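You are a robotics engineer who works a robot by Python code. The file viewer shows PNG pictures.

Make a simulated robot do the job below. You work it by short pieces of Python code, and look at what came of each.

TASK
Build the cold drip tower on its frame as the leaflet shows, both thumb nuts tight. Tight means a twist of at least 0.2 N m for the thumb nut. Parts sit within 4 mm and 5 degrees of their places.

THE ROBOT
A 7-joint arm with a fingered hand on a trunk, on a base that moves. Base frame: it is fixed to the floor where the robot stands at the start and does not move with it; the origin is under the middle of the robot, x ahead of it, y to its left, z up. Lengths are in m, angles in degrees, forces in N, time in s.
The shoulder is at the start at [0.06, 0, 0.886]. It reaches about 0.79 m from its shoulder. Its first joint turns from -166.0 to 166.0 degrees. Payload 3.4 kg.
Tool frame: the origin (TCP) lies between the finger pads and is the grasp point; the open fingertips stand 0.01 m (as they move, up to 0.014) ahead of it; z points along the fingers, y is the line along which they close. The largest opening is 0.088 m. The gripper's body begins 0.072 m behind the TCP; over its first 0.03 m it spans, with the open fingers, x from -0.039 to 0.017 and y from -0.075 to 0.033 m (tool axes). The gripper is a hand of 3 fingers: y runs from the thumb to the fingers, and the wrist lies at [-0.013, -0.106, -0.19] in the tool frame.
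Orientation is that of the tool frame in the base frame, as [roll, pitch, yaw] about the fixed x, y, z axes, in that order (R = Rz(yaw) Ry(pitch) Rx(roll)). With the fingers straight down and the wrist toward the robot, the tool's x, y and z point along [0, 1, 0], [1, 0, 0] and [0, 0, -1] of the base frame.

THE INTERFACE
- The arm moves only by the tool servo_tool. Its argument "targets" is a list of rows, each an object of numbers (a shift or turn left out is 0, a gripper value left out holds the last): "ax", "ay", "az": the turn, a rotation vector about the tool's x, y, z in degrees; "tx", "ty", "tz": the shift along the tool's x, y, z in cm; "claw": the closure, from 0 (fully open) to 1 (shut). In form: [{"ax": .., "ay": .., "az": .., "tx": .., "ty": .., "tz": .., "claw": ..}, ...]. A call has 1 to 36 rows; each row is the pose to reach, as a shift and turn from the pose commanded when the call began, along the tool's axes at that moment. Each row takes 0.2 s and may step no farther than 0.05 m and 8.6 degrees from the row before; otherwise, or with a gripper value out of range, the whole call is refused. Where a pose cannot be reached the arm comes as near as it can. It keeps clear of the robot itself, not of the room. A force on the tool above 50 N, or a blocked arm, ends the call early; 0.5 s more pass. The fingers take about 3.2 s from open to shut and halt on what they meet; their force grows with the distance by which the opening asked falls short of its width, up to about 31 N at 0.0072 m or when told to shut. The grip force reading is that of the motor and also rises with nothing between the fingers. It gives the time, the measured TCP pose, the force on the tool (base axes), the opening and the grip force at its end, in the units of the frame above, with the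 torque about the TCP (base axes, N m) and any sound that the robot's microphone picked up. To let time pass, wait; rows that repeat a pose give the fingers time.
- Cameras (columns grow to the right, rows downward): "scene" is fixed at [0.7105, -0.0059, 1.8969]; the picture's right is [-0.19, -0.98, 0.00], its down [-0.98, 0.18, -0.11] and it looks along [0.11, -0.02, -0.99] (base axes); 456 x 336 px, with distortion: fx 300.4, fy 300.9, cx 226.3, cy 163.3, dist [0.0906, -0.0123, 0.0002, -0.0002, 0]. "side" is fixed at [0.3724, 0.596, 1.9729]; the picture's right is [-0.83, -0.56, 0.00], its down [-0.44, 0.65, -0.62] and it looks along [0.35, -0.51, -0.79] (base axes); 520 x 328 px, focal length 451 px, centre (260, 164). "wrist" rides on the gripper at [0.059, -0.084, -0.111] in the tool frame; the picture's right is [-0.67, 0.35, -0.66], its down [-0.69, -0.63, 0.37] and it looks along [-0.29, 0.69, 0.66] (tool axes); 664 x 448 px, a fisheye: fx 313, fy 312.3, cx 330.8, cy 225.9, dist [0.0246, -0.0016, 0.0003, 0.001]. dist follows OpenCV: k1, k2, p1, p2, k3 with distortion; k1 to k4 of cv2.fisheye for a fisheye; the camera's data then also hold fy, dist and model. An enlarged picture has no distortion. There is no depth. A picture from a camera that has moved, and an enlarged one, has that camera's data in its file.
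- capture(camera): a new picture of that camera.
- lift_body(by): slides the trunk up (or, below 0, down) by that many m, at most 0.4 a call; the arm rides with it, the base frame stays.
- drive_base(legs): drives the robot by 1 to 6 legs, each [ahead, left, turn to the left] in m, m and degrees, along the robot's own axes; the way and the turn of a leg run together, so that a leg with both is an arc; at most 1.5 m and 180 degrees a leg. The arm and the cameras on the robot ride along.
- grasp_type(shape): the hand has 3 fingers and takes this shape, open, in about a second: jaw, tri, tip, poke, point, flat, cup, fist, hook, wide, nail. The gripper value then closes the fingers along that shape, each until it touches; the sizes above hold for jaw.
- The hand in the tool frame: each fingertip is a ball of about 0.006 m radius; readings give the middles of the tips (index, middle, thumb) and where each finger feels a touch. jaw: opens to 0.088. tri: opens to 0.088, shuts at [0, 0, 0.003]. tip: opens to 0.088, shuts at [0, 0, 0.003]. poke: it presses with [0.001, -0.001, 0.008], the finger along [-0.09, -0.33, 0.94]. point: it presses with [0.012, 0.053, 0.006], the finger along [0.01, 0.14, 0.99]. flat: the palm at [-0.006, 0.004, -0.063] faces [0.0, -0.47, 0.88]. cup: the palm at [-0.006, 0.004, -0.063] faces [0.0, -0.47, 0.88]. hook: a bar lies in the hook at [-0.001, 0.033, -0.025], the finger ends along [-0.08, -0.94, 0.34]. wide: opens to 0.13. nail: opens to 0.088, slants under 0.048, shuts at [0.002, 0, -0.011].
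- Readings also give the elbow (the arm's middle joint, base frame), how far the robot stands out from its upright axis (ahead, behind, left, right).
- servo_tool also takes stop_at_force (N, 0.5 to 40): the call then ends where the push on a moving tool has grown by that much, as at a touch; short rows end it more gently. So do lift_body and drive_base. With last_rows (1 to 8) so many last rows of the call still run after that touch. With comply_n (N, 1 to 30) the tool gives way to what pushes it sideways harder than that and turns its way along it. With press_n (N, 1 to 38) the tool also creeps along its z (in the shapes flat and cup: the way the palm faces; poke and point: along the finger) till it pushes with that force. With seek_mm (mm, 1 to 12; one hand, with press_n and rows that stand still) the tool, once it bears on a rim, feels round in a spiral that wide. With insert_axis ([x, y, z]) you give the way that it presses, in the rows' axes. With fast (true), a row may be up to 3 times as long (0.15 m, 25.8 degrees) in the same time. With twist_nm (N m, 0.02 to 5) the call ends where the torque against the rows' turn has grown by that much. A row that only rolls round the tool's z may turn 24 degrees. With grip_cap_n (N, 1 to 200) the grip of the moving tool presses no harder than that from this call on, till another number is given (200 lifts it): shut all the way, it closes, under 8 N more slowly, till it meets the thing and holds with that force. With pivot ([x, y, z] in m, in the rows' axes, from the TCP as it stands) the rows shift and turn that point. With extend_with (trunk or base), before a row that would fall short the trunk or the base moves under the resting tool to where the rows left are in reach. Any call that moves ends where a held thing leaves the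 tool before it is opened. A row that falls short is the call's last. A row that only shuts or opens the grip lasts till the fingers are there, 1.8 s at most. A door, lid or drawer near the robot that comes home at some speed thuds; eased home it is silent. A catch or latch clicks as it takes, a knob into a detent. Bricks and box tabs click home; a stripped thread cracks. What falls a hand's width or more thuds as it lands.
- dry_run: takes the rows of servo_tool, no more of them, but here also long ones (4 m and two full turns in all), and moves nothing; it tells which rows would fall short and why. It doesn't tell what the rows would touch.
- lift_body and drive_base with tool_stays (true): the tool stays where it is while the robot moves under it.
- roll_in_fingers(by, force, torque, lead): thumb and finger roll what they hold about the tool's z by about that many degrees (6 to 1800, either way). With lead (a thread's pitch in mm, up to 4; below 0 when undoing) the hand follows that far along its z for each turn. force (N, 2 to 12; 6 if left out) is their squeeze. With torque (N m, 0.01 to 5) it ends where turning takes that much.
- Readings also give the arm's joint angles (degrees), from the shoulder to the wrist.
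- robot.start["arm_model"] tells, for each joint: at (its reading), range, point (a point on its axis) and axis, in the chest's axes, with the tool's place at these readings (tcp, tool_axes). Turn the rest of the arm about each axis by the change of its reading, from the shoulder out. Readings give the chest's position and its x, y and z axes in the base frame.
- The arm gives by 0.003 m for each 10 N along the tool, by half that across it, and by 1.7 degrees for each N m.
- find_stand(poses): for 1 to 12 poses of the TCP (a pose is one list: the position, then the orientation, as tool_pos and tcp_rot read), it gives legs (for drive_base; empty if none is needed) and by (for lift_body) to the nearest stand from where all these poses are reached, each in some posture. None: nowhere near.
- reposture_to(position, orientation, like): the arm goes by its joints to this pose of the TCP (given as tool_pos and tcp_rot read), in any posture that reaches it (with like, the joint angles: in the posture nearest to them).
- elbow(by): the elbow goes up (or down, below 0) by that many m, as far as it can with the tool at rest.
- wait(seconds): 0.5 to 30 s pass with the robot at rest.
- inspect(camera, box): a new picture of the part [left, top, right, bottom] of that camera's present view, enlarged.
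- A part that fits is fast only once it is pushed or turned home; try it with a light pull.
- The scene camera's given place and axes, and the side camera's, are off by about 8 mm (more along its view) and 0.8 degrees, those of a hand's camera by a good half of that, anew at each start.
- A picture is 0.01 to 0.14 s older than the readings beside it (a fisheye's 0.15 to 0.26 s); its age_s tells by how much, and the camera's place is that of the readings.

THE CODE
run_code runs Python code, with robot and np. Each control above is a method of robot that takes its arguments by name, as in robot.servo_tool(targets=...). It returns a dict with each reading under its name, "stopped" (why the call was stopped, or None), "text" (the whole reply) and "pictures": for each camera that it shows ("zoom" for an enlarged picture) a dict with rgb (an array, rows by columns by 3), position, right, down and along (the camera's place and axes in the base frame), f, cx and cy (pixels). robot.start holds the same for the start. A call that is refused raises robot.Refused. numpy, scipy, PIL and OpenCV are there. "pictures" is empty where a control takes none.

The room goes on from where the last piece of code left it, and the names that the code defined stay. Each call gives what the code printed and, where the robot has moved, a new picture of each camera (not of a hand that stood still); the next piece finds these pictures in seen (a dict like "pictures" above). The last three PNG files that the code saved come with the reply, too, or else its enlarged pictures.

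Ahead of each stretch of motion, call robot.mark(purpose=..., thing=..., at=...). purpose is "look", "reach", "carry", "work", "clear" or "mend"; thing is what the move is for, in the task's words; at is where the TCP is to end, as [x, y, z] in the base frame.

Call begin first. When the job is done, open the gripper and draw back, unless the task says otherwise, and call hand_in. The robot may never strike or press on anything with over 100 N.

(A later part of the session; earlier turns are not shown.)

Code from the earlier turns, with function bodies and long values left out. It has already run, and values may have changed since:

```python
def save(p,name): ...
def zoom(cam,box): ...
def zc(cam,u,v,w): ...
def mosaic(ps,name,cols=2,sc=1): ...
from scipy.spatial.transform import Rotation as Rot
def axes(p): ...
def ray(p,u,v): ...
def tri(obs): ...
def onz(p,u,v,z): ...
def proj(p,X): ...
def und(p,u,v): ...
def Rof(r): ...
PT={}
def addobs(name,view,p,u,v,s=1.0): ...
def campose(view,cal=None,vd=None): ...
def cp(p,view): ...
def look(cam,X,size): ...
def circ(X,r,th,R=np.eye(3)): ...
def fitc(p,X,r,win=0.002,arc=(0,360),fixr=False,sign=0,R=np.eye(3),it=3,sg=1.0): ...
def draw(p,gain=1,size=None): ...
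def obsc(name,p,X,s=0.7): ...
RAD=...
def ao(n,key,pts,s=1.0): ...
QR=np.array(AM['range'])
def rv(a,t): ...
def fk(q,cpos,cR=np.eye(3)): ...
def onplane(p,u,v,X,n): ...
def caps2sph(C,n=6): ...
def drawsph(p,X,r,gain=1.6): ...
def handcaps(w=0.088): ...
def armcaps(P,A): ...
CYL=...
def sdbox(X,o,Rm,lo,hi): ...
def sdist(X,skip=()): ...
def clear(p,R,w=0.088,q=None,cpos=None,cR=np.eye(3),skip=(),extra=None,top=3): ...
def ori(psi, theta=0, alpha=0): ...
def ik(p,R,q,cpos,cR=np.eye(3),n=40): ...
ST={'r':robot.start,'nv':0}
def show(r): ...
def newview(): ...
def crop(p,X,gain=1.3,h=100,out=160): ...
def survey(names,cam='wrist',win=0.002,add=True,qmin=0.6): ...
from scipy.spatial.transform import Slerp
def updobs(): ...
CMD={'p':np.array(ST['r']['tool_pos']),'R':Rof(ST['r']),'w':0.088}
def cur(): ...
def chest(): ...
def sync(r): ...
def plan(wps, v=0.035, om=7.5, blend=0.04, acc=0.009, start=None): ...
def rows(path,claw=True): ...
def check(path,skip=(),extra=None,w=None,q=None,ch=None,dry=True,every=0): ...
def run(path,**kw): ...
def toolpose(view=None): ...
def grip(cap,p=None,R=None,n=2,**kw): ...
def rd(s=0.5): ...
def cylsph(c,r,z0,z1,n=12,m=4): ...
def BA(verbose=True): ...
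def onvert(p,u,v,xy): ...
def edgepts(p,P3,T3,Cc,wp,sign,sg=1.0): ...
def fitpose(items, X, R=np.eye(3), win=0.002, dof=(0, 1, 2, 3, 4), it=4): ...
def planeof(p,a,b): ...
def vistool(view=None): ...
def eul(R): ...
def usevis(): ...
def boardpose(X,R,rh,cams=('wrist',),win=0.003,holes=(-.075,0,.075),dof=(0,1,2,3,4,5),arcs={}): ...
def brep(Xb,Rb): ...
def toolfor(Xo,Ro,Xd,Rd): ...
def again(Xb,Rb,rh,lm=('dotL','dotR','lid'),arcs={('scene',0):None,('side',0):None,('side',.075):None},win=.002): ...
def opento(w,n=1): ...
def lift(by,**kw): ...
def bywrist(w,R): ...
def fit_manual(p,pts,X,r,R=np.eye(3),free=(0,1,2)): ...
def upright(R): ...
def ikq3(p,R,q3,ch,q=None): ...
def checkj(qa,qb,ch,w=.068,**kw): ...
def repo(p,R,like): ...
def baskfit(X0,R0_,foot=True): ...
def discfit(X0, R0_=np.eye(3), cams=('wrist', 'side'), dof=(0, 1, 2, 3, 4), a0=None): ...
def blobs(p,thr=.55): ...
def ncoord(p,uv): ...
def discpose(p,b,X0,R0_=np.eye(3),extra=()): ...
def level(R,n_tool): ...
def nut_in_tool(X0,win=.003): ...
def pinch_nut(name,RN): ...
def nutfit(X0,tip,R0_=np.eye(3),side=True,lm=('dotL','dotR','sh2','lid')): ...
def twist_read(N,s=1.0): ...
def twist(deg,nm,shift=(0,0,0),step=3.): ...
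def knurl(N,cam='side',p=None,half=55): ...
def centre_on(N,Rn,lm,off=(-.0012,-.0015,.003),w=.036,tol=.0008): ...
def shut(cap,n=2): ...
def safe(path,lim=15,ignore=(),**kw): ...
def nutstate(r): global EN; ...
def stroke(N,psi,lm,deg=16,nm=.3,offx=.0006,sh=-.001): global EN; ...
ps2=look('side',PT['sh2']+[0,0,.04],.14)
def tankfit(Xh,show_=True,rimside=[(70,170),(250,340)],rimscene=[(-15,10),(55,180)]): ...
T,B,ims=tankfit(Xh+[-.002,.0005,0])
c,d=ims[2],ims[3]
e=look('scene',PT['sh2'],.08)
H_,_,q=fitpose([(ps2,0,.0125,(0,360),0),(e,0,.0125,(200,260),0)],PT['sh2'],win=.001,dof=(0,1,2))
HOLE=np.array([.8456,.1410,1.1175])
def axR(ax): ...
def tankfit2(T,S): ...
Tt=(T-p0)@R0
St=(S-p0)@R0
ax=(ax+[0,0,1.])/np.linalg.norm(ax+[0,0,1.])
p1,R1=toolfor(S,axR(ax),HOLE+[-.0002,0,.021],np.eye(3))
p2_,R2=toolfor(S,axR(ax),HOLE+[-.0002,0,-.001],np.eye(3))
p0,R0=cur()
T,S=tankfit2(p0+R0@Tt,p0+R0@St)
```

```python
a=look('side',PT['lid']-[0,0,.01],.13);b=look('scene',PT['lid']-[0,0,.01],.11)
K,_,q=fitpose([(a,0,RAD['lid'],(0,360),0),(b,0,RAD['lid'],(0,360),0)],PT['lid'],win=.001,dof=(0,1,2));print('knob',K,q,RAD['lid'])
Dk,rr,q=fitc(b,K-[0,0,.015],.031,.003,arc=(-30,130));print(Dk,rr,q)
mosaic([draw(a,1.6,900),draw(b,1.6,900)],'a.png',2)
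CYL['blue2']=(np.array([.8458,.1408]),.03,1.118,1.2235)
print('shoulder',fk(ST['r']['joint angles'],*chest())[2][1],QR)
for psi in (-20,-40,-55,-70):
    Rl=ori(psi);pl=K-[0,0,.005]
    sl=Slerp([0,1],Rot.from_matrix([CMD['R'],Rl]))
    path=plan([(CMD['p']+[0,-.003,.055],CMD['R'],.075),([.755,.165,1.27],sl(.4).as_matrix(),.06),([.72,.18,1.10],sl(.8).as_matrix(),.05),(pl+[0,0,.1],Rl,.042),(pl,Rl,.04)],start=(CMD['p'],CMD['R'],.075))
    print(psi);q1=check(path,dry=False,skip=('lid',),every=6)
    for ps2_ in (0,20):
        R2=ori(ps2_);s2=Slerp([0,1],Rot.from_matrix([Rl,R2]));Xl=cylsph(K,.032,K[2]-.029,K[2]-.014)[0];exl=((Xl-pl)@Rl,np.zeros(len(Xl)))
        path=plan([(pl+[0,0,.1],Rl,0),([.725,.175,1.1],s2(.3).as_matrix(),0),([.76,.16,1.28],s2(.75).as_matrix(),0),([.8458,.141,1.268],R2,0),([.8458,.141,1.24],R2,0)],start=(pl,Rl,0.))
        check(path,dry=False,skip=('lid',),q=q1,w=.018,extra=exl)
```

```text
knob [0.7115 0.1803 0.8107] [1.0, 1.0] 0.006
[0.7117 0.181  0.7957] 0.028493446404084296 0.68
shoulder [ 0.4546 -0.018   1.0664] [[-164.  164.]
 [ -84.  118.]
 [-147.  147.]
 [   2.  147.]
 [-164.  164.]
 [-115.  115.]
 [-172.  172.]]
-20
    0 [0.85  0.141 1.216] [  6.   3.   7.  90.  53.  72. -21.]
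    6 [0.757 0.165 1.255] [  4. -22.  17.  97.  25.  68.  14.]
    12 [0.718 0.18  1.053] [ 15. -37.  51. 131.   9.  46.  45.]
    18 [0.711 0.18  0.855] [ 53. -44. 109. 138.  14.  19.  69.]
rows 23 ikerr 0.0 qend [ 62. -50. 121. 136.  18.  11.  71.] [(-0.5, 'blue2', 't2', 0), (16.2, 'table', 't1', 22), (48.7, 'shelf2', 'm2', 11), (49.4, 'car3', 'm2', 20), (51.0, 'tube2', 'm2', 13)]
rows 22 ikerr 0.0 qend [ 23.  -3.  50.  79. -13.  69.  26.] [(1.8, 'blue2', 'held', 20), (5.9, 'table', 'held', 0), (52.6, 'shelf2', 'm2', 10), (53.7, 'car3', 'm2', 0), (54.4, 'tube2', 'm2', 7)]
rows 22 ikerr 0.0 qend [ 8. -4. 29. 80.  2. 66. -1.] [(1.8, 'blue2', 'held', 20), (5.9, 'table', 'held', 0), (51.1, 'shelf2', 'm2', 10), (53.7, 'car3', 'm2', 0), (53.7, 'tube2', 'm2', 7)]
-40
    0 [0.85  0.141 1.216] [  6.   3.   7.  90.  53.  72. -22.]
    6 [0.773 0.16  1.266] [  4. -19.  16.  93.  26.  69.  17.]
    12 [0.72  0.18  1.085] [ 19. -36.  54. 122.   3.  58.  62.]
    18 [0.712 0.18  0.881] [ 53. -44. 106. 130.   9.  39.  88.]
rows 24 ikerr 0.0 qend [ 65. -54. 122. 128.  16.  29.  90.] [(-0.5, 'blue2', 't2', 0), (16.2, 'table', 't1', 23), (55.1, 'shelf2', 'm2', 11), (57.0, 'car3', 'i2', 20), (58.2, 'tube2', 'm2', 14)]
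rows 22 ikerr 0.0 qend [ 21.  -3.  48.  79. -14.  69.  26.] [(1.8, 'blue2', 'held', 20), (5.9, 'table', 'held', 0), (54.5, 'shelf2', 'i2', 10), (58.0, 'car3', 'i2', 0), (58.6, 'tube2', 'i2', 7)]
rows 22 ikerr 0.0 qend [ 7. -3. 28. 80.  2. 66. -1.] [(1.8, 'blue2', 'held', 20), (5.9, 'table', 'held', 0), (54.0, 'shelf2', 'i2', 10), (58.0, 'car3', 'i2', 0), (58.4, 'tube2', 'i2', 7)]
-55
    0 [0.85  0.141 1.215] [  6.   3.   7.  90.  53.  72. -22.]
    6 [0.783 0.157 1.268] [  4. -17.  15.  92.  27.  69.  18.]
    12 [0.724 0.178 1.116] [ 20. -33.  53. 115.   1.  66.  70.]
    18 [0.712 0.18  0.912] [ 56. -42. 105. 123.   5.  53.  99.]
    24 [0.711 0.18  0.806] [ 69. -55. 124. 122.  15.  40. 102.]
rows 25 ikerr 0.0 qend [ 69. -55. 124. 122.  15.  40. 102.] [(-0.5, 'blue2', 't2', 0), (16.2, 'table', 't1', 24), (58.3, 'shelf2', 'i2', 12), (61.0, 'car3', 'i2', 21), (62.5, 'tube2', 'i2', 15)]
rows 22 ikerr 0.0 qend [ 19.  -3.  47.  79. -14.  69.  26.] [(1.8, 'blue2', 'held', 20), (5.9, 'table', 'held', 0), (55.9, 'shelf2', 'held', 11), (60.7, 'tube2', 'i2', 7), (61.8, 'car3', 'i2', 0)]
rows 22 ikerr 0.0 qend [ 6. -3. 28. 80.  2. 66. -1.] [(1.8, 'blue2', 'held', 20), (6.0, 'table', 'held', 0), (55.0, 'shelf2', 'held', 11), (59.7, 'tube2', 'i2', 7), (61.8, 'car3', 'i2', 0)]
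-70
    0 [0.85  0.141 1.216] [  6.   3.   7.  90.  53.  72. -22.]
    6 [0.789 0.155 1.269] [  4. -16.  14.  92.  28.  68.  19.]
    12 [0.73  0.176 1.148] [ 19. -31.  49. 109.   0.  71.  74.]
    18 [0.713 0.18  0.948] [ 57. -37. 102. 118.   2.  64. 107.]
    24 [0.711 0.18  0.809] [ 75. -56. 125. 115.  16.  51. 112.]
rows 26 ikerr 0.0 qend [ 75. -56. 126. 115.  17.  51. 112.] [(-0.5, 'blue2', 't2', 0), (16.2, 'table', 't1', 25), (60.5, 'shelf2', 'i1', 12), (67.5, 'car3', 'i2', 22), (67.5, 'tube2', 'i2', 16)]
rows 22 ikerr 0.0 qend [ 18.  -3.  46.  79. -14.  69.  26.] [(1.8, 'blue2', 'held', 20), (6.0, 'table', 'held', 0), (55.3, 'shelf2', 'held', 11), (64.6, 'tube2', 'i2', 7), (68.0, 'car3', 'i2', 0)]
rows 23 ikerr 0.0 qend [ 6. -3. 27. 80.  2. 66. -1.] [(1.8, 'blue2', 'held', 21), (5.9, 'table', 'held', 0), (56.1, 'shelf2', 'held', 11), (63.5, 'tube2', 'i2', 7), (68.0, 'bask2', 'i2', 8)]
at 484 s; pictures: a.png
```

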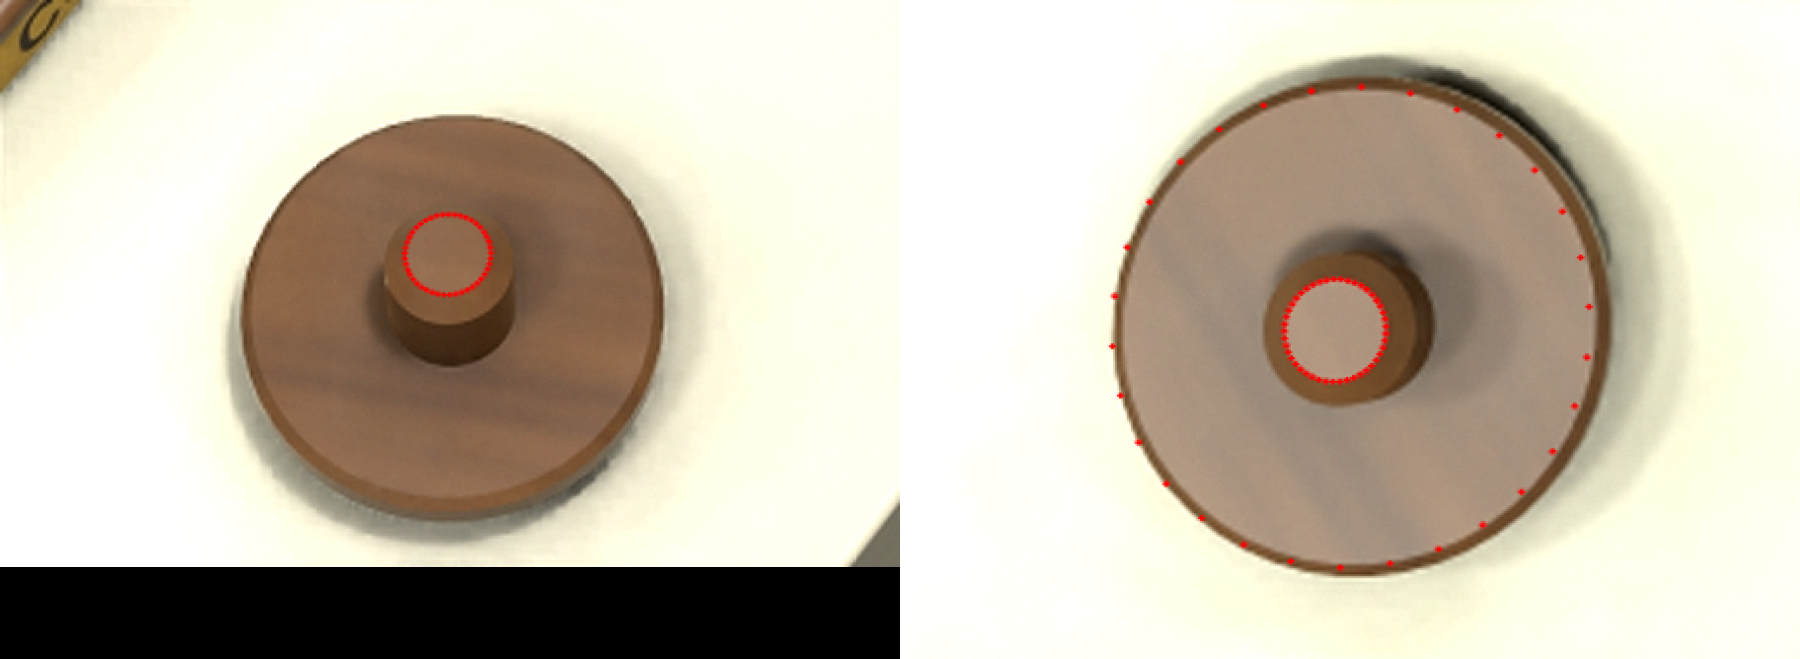

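```python
a['ov']=[];b['ov']=[]
sc=a['rgb'].shape[1]/900
for nm,pts,z,r0 in [('cyl top',[(386,275),(400,305),(445,324),(490,310),(514,272)],K[2]-.003,.009),('base',[(392,330),(415,357),(450,367),(490,355),(511,330)],K[2]-.016,.009),('disc top',[(250,305),(305,440),(450,497),(600,435),(655,305)],K[2]-.016,.0285)]:
    print(nm,fit_manual(a,np.array(pts)*sc,[K[0],K[1],z],r0,free=(2,3)))
c0,cR0=chest();q0=np.array(ST['r']['joint angles'],float)
up=CMD['p']+[0,-.003,.055];qu,_=ik(up,CMD['R'],q0,c0,cR0)
for back in (.09,.11,.13):
  dv=cR0@[-back,0,0];dv[2]=0;ch=(c0+dv,cR0)
  for psi,al in ((0,0),(-25,0),(20,0)):
    Rl=ori(psi,0,al);pl=K-[0,0,.005]
    sl=Slerp([0,1],Rot.from_matrix([CMD['R'],Rl]))
    path=plan([([.725,.175,1.10],sl(.6).as_matrix(),.05),(pl+[0,0,.1],Rl,.042),(pl,Rl,.04)],start=(up+dv,CMD['R'],.075))
    print(back,psi,end=' ');q1=check(path,dry=False,skip=('lid',),q=qu,ch=ch)
    R2=ori(20,0,al);s2=Slerp([0,1],Rot.from_matrix([Rl,R2]))
    path=plan([(pl+[0,0,.1],Rl,0),([.725,.175,1.1],s2(.3).as_matrix(),0),([.76,.16,1.28],s2(.75).as_matrix(),0),([.8458,.141,1.268],R2,0)],start=(pl,Rl,0.))
    print('       ',end='');check(path,dry=False,skip=('lid',),q=q1,w=.018,ch=ch)
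```

```text
cyl top (array([0.7115, 0.1803, 0.8074]), np.float64(0.009007647028558122), np.float64(1.4))
base (array([0.7115, 0.1803, 0.7933]), np.float64(0.009041194725948555), np.float64(0.6))
disc top (array([0.7115, 0.1803, 0.794 ]), np.float64(0.028494894829864427), np.float64(1.0))
0.09 0 rows 19 ikerr 0.0 qend [  -4.   37.   36.  129. -115.   40.  134.] [(6.5, 'blue2', 'm2', 3), (16.2, 'table', 't1', 18), (37.4, 'shelf2', 'm2', 6), (45.2, 'tube2', 'm2', 9), (47.2, 'car3', 'm2', 15)]
       rows 21 ikerr 0.0 qend [ -1.  26.  35.  40. -18.  80.   2.] [(20.5, 'table', 't1', 0), (31.2, 'blue2', 'm2', 13), (48.9, 'shelf2', 'm2', 9), (51.5, 'car3', 'm2', 0), (52.8, 'tube2', 'm2', 7)]
0.09 -25 rows 19 ikerr 0.0 qend [ -9.  42.  39. 121. -94.  55. 140.] [(6.0, 'blue2', 'm2', 3), (16.2, 'table', 't1', 18), (39.4, 'shelf2', 'm2', 6), (46.6, 'tube2', 'm2', 9), (51.1, 'car3', 'm2', 15)]
       rows 21 ikerr 0.0 qend [  5.  28.  47.  40. -26.  81.   5.] [(20.5, 'table', 't1', 0), (29.9, 'blue2', 'm2', 13), (52.1, 'shelf2', 'm2', 9), (54.5, 'tube2', 'm2', 7), (55.3, 'car3', 'm2', 0)]
0.09 20 rows 19 ikerr 0.0 qend [ -15.   30.   18.  132. -146.   22.  149.] [(7.3, 'blue2', 'm2', 3), (16.2, 'table', 't1', 18), (38.1, 'shelf2', 'm2', 6), (49.7, 'tube2', 'm2', 9), (52.9, 'car3', 'm2', 15)]
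       rows 21 ikerr 0.0 qend [-19.  24.  -2.  40.   4.  79.  -5.] [(20.5, 'table', 't1', 0), (33.4, 'blue2', 'm2', 13), (49.3, 'shelf2', 'm2', 9), (55.9, 'car3', 'm2', 0), (56.9, 'tube2', 'm2', 7)]
0.11 0 rows 18 ikerr 0.0 qend [ -17.   34.   21.  126. -113.   31.  136.] [(16.2, 'table', 't1', 17), (20.1, 'blue2', 'm2', 3), (38.8, 'shelf2', 'm2', 6), (45.4, 'tube2', 'm2', 8), (47.2, 'car3', 'm2', 15)]
       rows 21 ikerr 0.0 qend [-11.  36.  23.  22. -15.  87.  -1.] [(20.5, 'table', 't1', 0), (31.2, 'blue2', 'm2', 13), (48.9, 'shelf2', 'm2', 9), (51.5, 'car3', 'm2', 0), (52.8, 'tube2', 'm2', 7)]
0.11 -25 rows 19 ikerr 0.0 qend [-17.  40.  28. 118. -89.  48. 136.] [(16.2, 'table', 't1', 18), (18.7, 'blue2', 'm2', 3), (41.4, 'shelf2', 'm2', 6), (46.6, 'tube2', 'm2', 9), (51.1, 'car3', 'm2', 15)]
       rows 21 ikerr 0.0 qend [ -7.  37.  38.  22. -27.  87.   1.] [(20.5, 'table', 't1', 0), (29.9, 'blue2', 'm2', 13), (52.1, 'shelf2', 'm2', 9), (54.5, 'tube2', 'm2', 7), (55.3, 'car3', 'm2', 0)]
0.11 20 rows 18 ikerr 0.0 qend [-67.  38. -37. 128. -32. -19.  54.] [(16.2, 'table', 't1', 17), (21.0, 'blue2', 'm2', 3), (39.0, 'shelf2', 'm2', 6), (49.9, 'tube2', 'm2', 8), (52.9, 'car3', 'm2', 15)]
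       rows 21 ikerr 0.0 qend [-15.  35.   7.  22.  -2.  86.  -4.] [(20.5, 'table', 't1', 0), (33.4, 'blue2', 'm2', 13), (49.3, 'shelf2', 'm2', 9), (55.9, 'car3', 'm2', 0), (56.9, 'tube2', 'm2', 7)]
0.13 0 rows 18 ikerr 0.0 qend [ -30.   34.    6.  122. -111.   23.  137.] [(16.2, 'table', 't1', 17), (31.6, 'blue2', 'm2', 3), (39.6, 'shelf2', 'm2', 6), (45.3, 'tube2', 'm2', 8), (47.2, 'car3', 'm2', 15)]
       rows 21 ikerr 0.0121 qend [-11.  39.  24.  19. -17.  86.  -2.] [(20.5, 'table', 't1', 0), (31.2, 'blue2', 'm2', 13), (48.9, 'shelf2', 'm2', 9), (51.5, 'car3', 'm2', 0), (52.8, 'tube2', 'm2', 7)]
0.13 -25 rows 19 ikerr 0.0 qend [-24.  39.  18. 114. -85.  43. 133.] [(16.2, 'table', 't1', 18), (31.3, 'blue2', 'm2', 3), (43.3, 'shelf2', 'm2', 6), (46.6, 'tube2', 'm2', 9), (51.1, 'car3', 'm2', 15)]
       rows 21 ikerr 0.0129 qend [-13.  45.  45.   8. -38.  92.  -2.] [(20.5, 'table', 't1', 0), (29.9, 'blue2', 'm2', 13), (52.1, 'shelf2', 'm2', 9), (54.5, 'tube2', 'm2', 7), (55.3, 'car3', 'm2', 0)]
0.13 20 rows 18 ikerr 0.0 qend [-50.  35. -22. 124. -19. -14.  33.] [(16.2, 'table', 't1', 17), (32.4, 'blue2', 'm2', 3), (39.9, 'shelf2', 'm2', 6), (49.8, 'tube2', 'm2', 8), (52.9, 'car3', 'm2', 15)]
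       rows 21 ikerr 0.0117 qend [-14.  38.  10.  19.  -5.  86.  -4.] [(20.5, 'table', 't1', 0), (33.4, 'blue2', 'm2', 13), (49.3, 'shelf2', 'm2', 9), (55.9, 'car3', 'm2', 0), (56.9, 'tube2', 'm2', 7)]
at 484 s; pictures: none, as the robot has not moved
```

```python
np.set_printoptions(precision=4,suppress=True)
for qq in ([69,-55,124,122,15,40,102],[20,-33,53,115,1,66,70],[6,-3,28,80,2,66,-1]):
    t_,R_,P_,A_=fk(np.array(qq,float),c0,cR0);print(t_,'elbow',P_[3],'wrist',P_[5],A_[0])
def way(psi,zend,dz=0):
    Rl=ori(psi);pl=K-[0,0,.006];sl=Slerp([0,1],Rot.from_matrix([CMD['R'],Rl]))
    return plan([(CMD['p']+[0,-.003,.058],CMD['R'],.076),([.745,.168,1.272],sl(.4).as_matrix(),.06),([.715,.18,1.10],sl(.8).as_matrix(),.05),(pl+[0,0,.1],Rl,.042),(pl+[0,0,zend],Rl,.04)],start=(CMD['p'],CMD['R'],.076))
for psi in (-40,-55):
    path=way(psi,.03);print(psi,len(path),robot.dry_run(targets=rows(path))['text'][:600])
```

```text
[0.7101 0.1773 0.804 ] elbow [0.4106 0.2039 1.1999] wrist [0.6386 0.258  0.9932] [-0.0002 -0.0004 -1.    ]
[0.722  0.1782 1.1127] elbow [0.3502 0.0552 1.296 ] wrist [0.6292 0.1953 1.3089] [-0.0002 -0.0004 -1.    ]
[0.845  0.1447 1.2389] elbow [ 0.4735 -0.0044  1.328 ] wrist [0.7514 0.0962 1.4294] [-0.0002 -0.0004 -1.    ]
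-40 23 every row is in reach
fingertips at the last pose, as now bent (base frame): [[0.737, 0.165, 0.832], [0.728, 0.153, 0.832], [0.684, 0.203, 0.832]]
-55 24 every row is in reach
fingertips at the last pose, as now bent (base frame): [[0.733, 0.159, 0.832], [0.721, 0.15, 0.832], [0.691, 0.21, 0.832]]
at 484 s; pictures: scene, wrist, side
```

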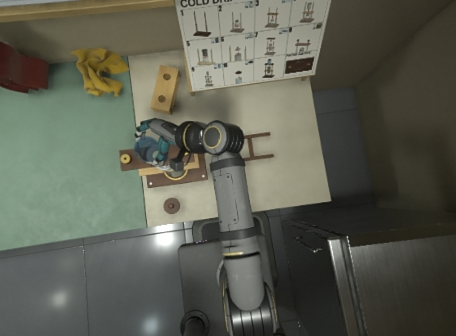

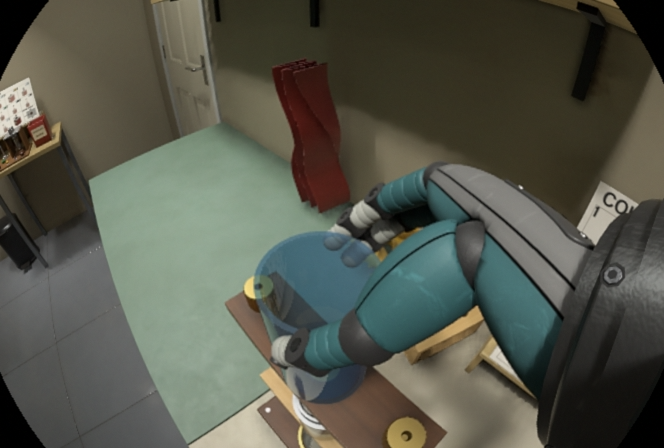

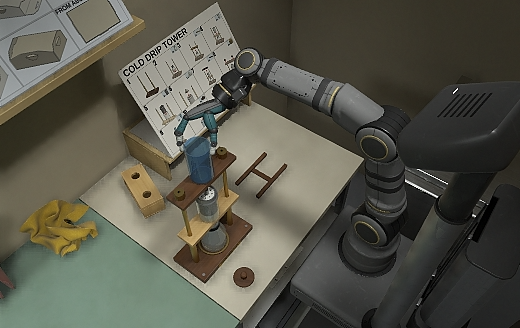

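```python
psi=-45;Rl=ori(psi);pl=K-[0,0,.0055]-Rl@[-.0015,-.0005,0]
robot.mark(purpose='clear',thing='blue water tank',at=[float(x) for x in CMD['p']+[0,-.003,.06]])
r=opento(.078);print(r['fingertips'],r.get('touch'))
p0,R0=cur();print('tank axis in tool',(np.array([.8458,.1408,p0[2]])-p0)@R0)
sl=Slerp([0,1],Rot.from_matrix([CMD['R'],Rl]))
path=plan([(CMD['p']+[-.003,-.003,.064],CMD['R'],.078,.02),([.742,.168,1.278],sl(.4).as_matrix(),.06),([.713,.18,1.10],sl(.8).as_matrix(),.05),(pl+[0,0,.1],Rl,.04),(pl+[0,0,.028],Rl,.036)])
ok=safe(path[5:],15,ignore=('lid',));safe(path[:6],0);print(ok,[p[0].round(3).tolist() for p in path[:8]])
if ok and not r.get('touch'):
    robot.mark(purpose='reach',thing='lid',at=[float(x) for x in pl])
    run(path,grip_cap_n=7)
```

```text
stop None | t 486.3 pos [0.8508, 0.1405, 1.2107] rot [-179.1, -43.8, 114.2] F [0.2, -0.5, 0.3] M [0.02, 0.01, -0.02] w 0.0786 g 0.0 q [6.0, 3.2, 6.6, 90.3, 53.1, 71.5, -22.2] chz 1.066
    {'mean force': [0.15, 0.21, 0.74], "joints allow a turn about the tool's z of": [90.0, -100.0]}
[[0.0054, 0.045, 0.0037], [-0.0087, 0.0434, 0.0028], [0.0, -0.0465, 0.0029]] None
tank axis in tool [ 0.0017 -0.0044  0.0017]
rows 20 ikerr 0.0 qend [ 61. -53. 116. 127.  17.  37.  90.] [(13.0, 'lid', 't1', 19), (33.8, 'blue2', 'm2', 5), (43.7, 'table', 't1', 19), (57.0, 'car3', 'i2', 19), (63.3, 'shelf2', 'm2', 8)]
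rows 6 ikerr 0.0 qend [ 4. -7.  8. 86. 42. 73. -2.] [(0.7, 'blue2', 't2', 0), (84.0, 'shelf2', 'm1', 0), (86.2, 'nutL', 'm1', 0), (86.3, 'nutR', 't1', 0), (95.1, 'postR', 't1', 0)]
True [[0.849, 0.141, 1.215], [0.849, 0.141, 1.228], [0.848, 0.14, 1.247], [0.843, 0.14, 1.265], [0.832, 0.143, 1.273], [0.813, 0.148, 1.276], [0.79, 0.154, 1.277], [0.767, 0.161, 1.276]]
stop None | t 492.1 pos [0.7151, 0.1794, 0.8321] rot [179.7, 0.1, 45.4] F [0.6, 0.1, -0.1] M [0.04, -0.01, 0.02] w 0.0364 g 0.1 q [73.7, -39.7, 129.4, 127.1, -11.3, 35.0, 112.6] chz 1.0662
    {"joints allow a turn about the tool's z of": [140.0, 0.0]}
    err mm [ 2.2 -1.6 -1.1] deg [-0.28 -0.14  0.4 ]
at 492 s; pictures: scene, wrist, side
```

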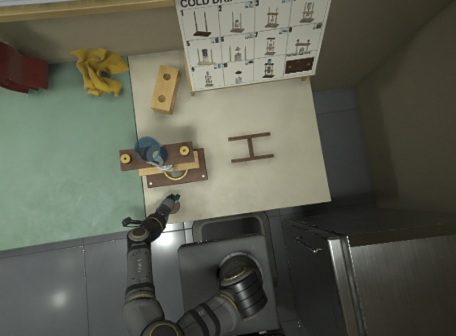

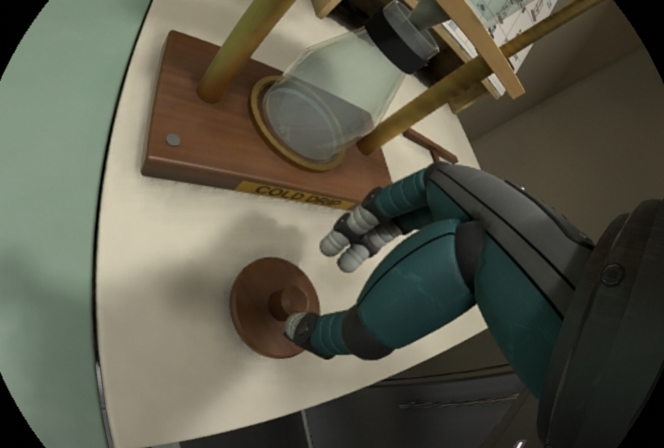

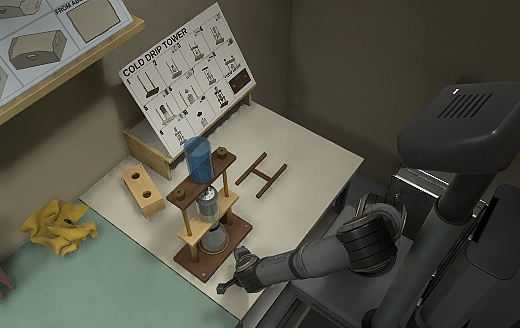

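```python
newview();ims=survey(['dotL','ring'],win=.003,add=False)
p=look('wrist',K-[0,0,.01],.09)
Xk,_,q=fitpose([(p,0,.006,(-120,60),0),(p,-.017,.0285,(0,170),0)],K,win=.003,dof=(0,1,2));print(Xk,q)
pv,Rv=vistool();print('knob in tool',(Xk-pv)@Rv,pv,cur()[0])
a=look('side',[.8458,.141,1.2235],.13);b=look('scene',[.8458,.141,1.2235],.10)
TR,RT,q=fitpose([(a,0,.0296,(0,360),0),(b,0,.0296,(0,360),0)],[.8458,.141,1.2235],win=.0012,dof=(0,1,2));print('tank rim',TR,q)
pw=look('wrist',[.845,.141,.88],.26)
mosaic([draw(p,1.6,700),draw(pw,1.4,700),draw(a,1.3,700),draw(b,1.3,700)],'a.png',2)
```

```text
dotL [-0.2 -2. ] 4.03 1.0  | ring [-0.6 -1.1] 44.62 0.98  | 
[0.7099 0.1869 0.8214] [0.78, 0.42]
knob in tool [ 0.0028 -0.0097  0.0103] [0.7148 0.1782 0.8317] [0.7151 0.1794 0.8321]
tank rim [0.8459 0.1407 1.2234] [0.78, 0.83]
at 492 s; pictures: a.png
```

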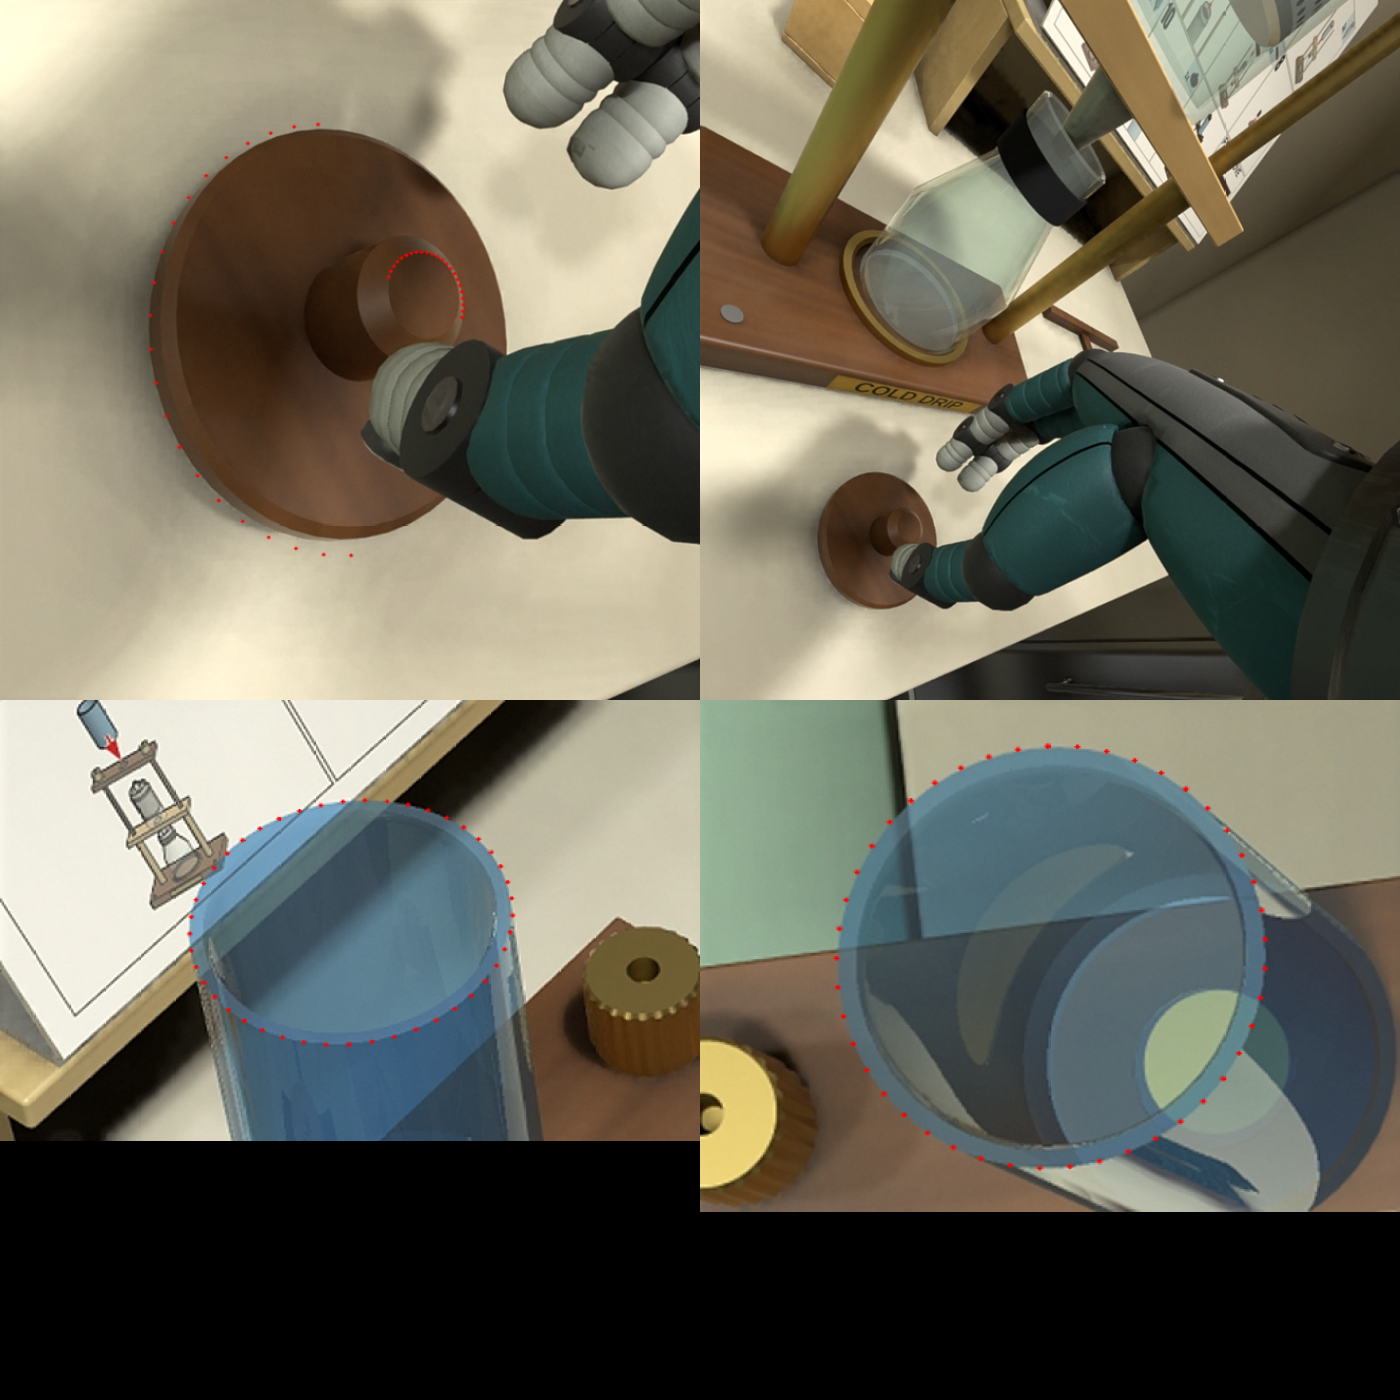

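```python
Xk,_,q=fitpose([(p,0,.006,(-120,60),0),(p,-.0033,.009,(-30,150),0)],K+[-.0003,-.0012,0],win=.001,dof=(0,1));print(Xk,q,(Xk-pv)@Rv)
im1=draw(p,1.6,700)
assert min(q)>.6 and np.linalg.norm(Xk-K)<.003
usevis();pl=Xk-[0,0,.006]-Rl@[-.0017,-.0008,0]
r=run(plan([(pl+[0,0,.012],Rl,.036,.01),(pl,Rl,.036,.006)],blend=.004),stop_at_force=4.5)
newview();p=look('wrist',K-[0,0,.005],.07);pv,Rv=vistool()
Xk2,_,q=fitpose([(p,0,.006,(-120,60),0),(p,-.0033,.009,(-30,90),0)],Xk,win=.001,dof=(0,1));print(Xk2,q,'knob in tool',(Xk2-pv)@Rv,r['fingertips'])
mosaic([im1,draw(p,1.6,700),draw(look('side',K,.1),1.4,700),draw(look('scene',K,.1),1.4,700)],'a.png',2)
```

```text
[0.7117 0.1787 0.8107] [0.93, 0.91] [-0.0018 -0.0026  0.021 ]
vis tool [0.7148 0.1782 0.8317] [179.68   0.12  45.24]
stop None | t 493.7 pos [0.7126, 0.1825, 0.8057] rot [-179.6, 0.0, 44.9] F [0.0, -0.1, 0.2] M [-0.02, 0.02, -0.01] w 0.0364 g 0.0 q [76.4, -44.5, 133.2, 125.8, -8.1, 31.7, 113.1] chz 1.0662
    {"joints allow a turn about the tool's z of": [140.0, -10.0]}
    err mm [-0.9  3.2  1. ] deg [ 0.28  0.28 -0.1 ]
[0.7118 0.1813 0.8107] [0.42, 0.97] knob in tool [-0.0004 -0.0008 -0.0053] [[0.0048, 0.0238, 0.0042], [-0.0097, 0.0235, 0.0032], [0.0005, -0.0247, 0.0019]]
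at 494 s; pictures: scene, wrist, side, a.png
```

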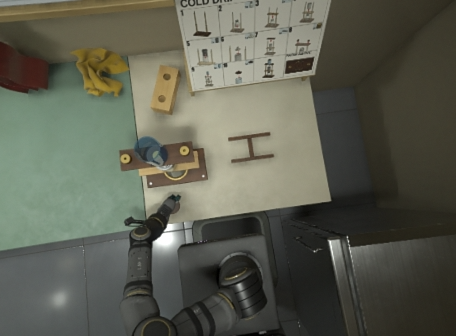

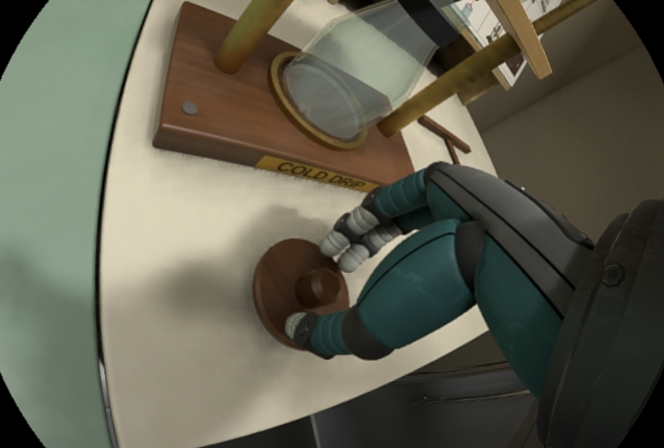

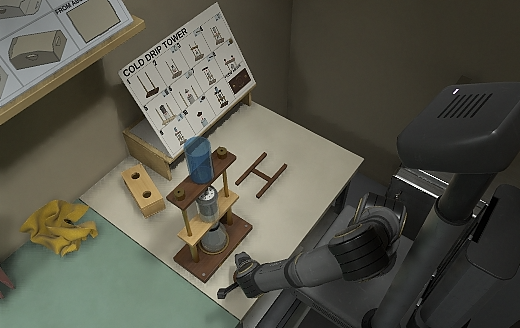

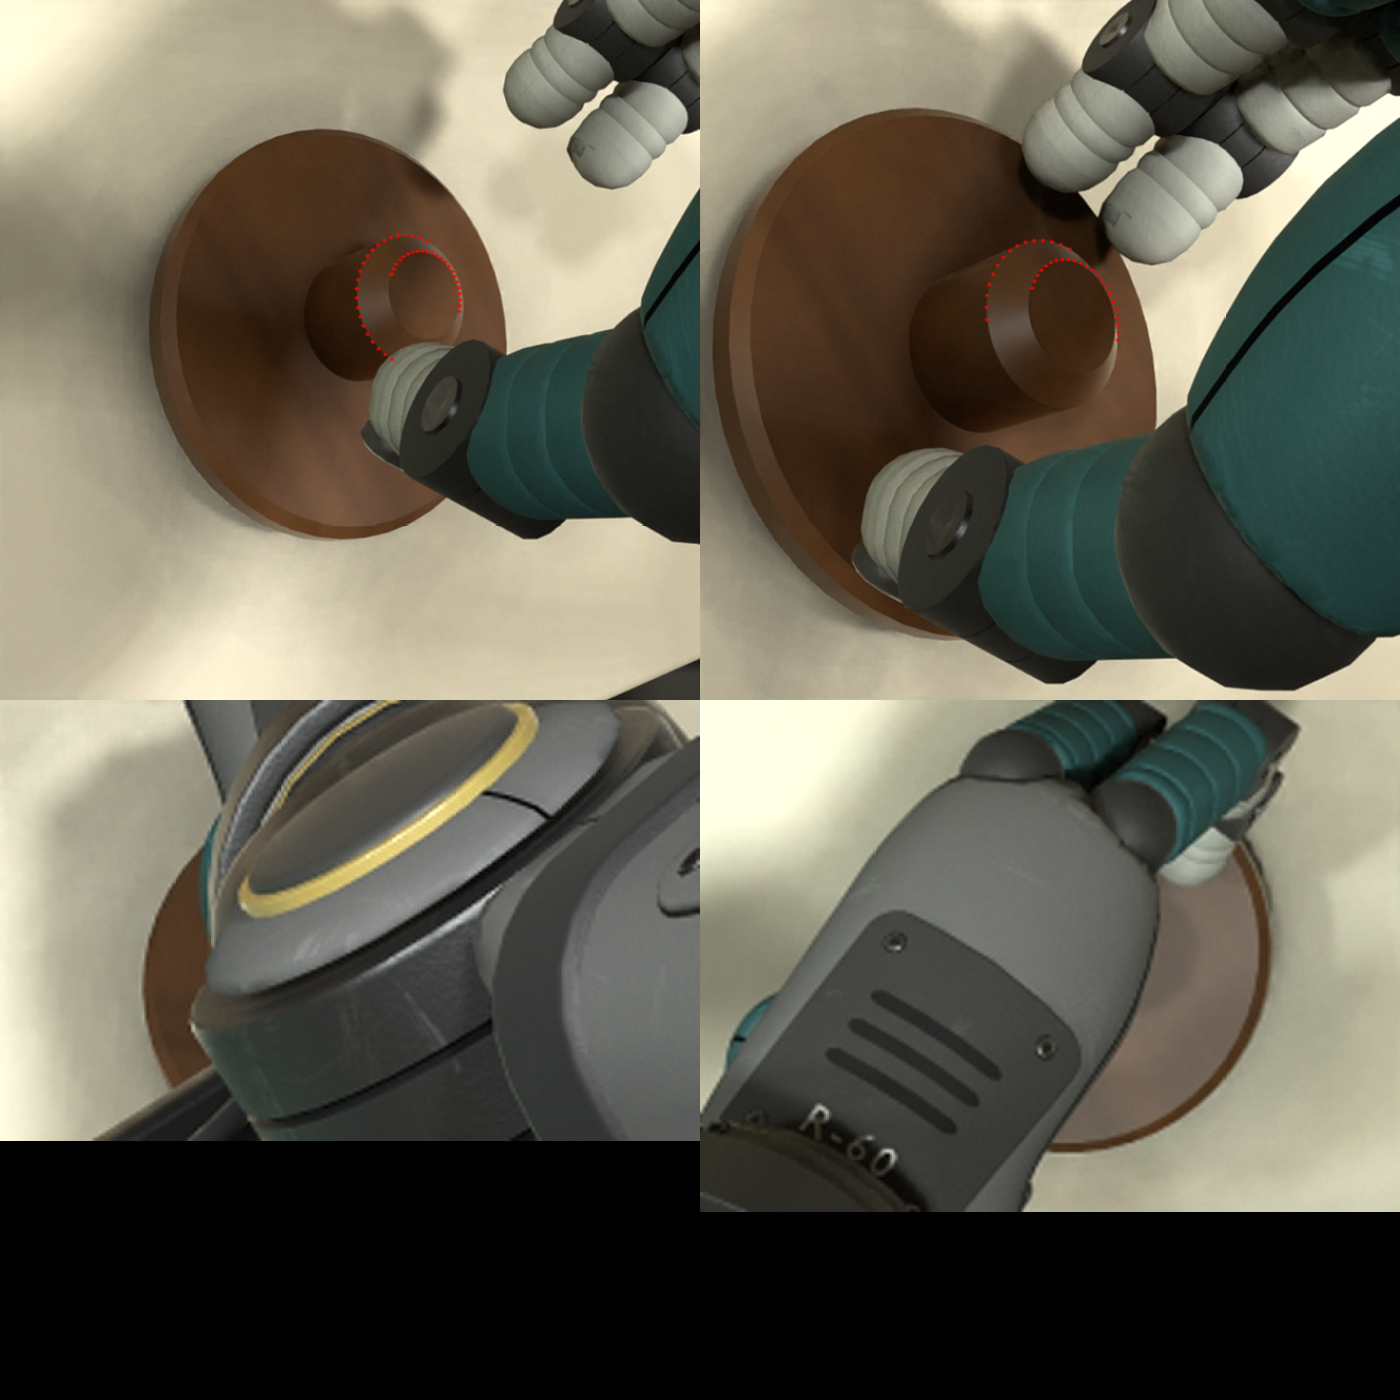

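```python
r=shut(7,1);print(r['text'])
newview();p=look('wrist',K-[0,0,.008],.09);pv,Rv=vistool()
Xk3,_,q=fitpose([(p,0,.006,(-120,60),0),(p,-.0033,.009,(-30,90),0)],Xk2,win=.0015,dof=(0,1));print(Xk3,q,'knob in tool',(Xk3-pv)@Rv)
pref=p;mosaic([draw(p,1.6,800)],'a.png',1)
```

```text
stop None | t 495.6 pos [0.7128, 0.1828, 0.8056] rot [-179.6, 0.0, 44.9] F [-0.4, -0.3, -0.6] M [0.01, 0.03, -0.03] w 0.0106 g 6.6 q [76.4, -44.6, 133.2, 125.7, -8.1, 31.6, 113.1] chz 1.0662
    {'mean force': [0.07, -0.12, 0.06], 'touch': [[0.002, 0.0024, 0.003], [-0.0082, 0.0071, 0.004], [-0.0015, -0.0085, 0.003]], "joints allow a turn about the tool's z of": [140.0, -10.0]}
    tips [[0.0056, 0.0059, 0.0029], [-0.009, 0.011, 0.0029], [0.0, -0.0131, 0.0023]]
t: 495.6
tool_pos: [0.7128, 0.1828, 0.8056]
tcp_rot: [-179.6, 0.0, 44.9]
wrist_force: [-0.4, -0.3, -0.6]
mean force: [0.07, -0.12, 0.06]
ft_torque: [0.01, 0.03, -0.03]
width: 0.0106
grip_force: 6.6
shape: jaw
fingertips: [[0.0056, 0.0059, 0.0029], [-0.009, 0.011, 0.0029], [0.0, -0.0131, 0.0023]]
touch: [[0.002, 0.0024, 0.003], [-0.0082, 0.0071, 0.004], [-0.0015, -0.0085, 0.003]]
joint angles: [76.4, -44.6, 133.2, 125.7, -8.1, 31.6, 113.1]
elbow: [0.4383, 0.182, 1.2383]
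joints allow a turn about the tool's z of: [140.0, -10.0]
trunk travel left (down, up): [-0.54, 0.05]
robot x, y, heading: [0.3925, -0.0148, -2.8]
stands out: [0.345, 0.26, 0.342, 0.255]
chest position: [0.3935, -0.0128, 1.0662]
chest axes: [[0.999, -0.0446, 0.0007], [0.0446, 0.999, -0.0012], [-0.0006, 0.0012, 1.0]]
[0.7115 0.1806 0.8107] [0.31, 0.37] knob in tool [-0.0014 -0.0004 -0.0055]
at 496 s; pictures: scene, wrist, side, a.png
```

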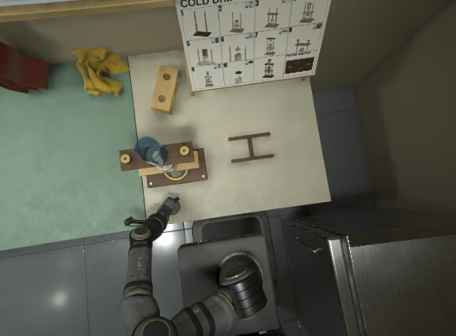

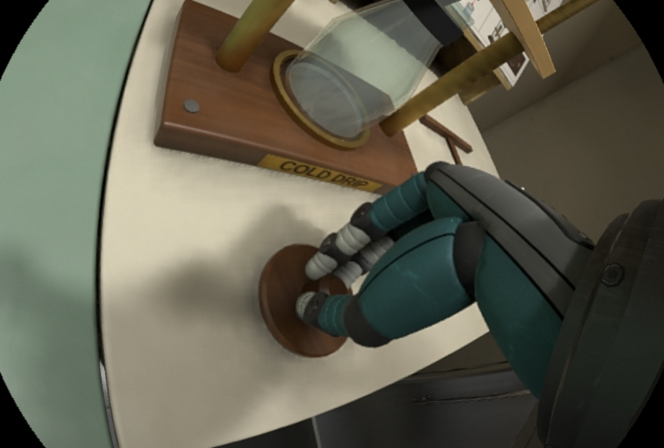

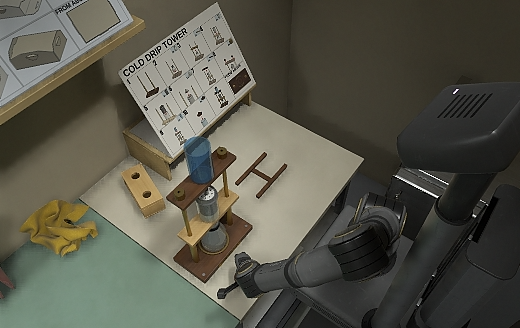

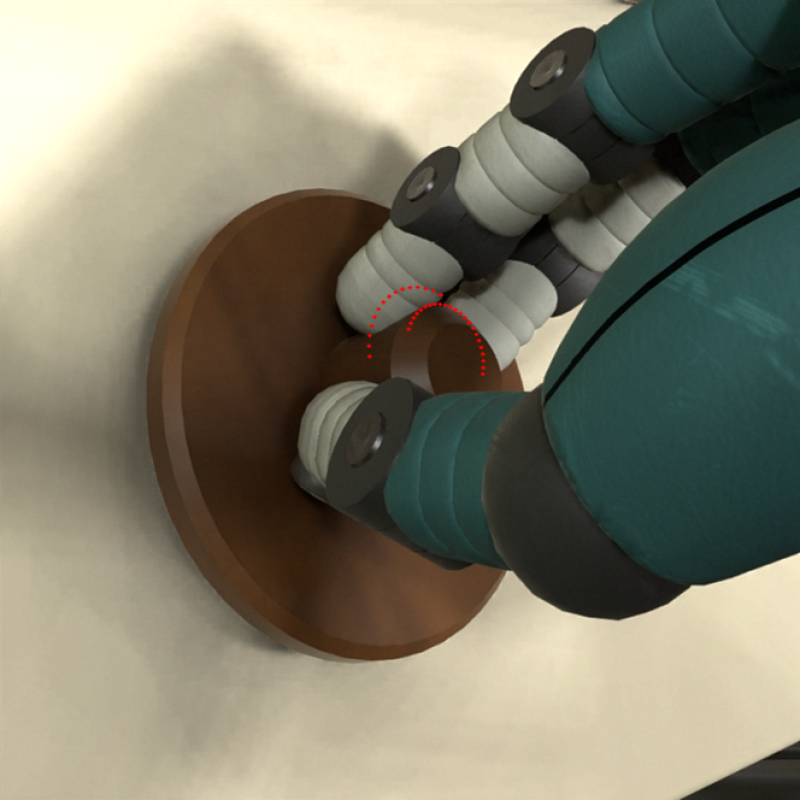

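```python
def lidfit(Kt,Rt=None):
    newview();pv,Rv=vistool();X=pv+Rv@Kt;p=look('wrist',X-[0,0,.008],.09)
    X,R,q=fitpose([(p,-.0033,.009,(-40,80),0),(p,-.017,.0285,(20,200),0)],X,np.eye(3) if Rt is None else Rv@Rt,win=.001,dof=(0,1))
    print('knob in tool',(X-pv)@Rv,q);return (X-pv)@Rv,Rv.T@R,p
Kt,Rt,pA=lidfit(np.array([-.0055,-.0012,-.0055]))
CYL.pop('lid',None)
R2=ori(10);pdl=TR+[0,0,.0235]-R2@Kt
robot.mark(purpose='carry',thing='lid',at=[float(x) for x in pdl])
CMD['p'],CMD['R']=cur()
r=run(plan([(CMD['p']+[0,0,.03],None,0.,.012)]));print(r['fingertips'])
Kt2,Rt2,pB=lidfit(Kt,Rt)
mosaic([draw(pA,1.6,800),draw(pB,1.6,800)],'a.png',2)
```

```text
knob in tool [-0.005  -0.0007 -0.0055] [0.63, 0.78]
stop None | t 496.9 pos [0.712, 0.1819, 0.8351] rot [-179.6, 0.0, 44.9] F [0.6, 0.0, -0.3] M [-0.09, -0.02, -0.01] w 0.0104 g 6.5 q [73.5, -38.5, 129.5, 126.9, -11.6, 36.0, 112.9] chz 1.0658
    {'touch': [[0.0017, 0.0028, 0.0027], [-0.0078, 0.0074, 0.0025], [-0.0018, -0.0092, 0.002]], "joints allow a turn about the tool's z of": [140.0, 0.0]}
    err mm [-0.8 -0.9 -0.5] deg [-0. -0. -0.]
[[0.0062, 0.0047, 0.0027], [-0.0103, 0.0108, 0.0026], [0.0, -0.0131, 0.0023]]
knob in tool [-0.0053 -0.0009 -0.0055] [0.43, 0.89]
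at 497 s; pictures: scene, wrist, side, a.png
```

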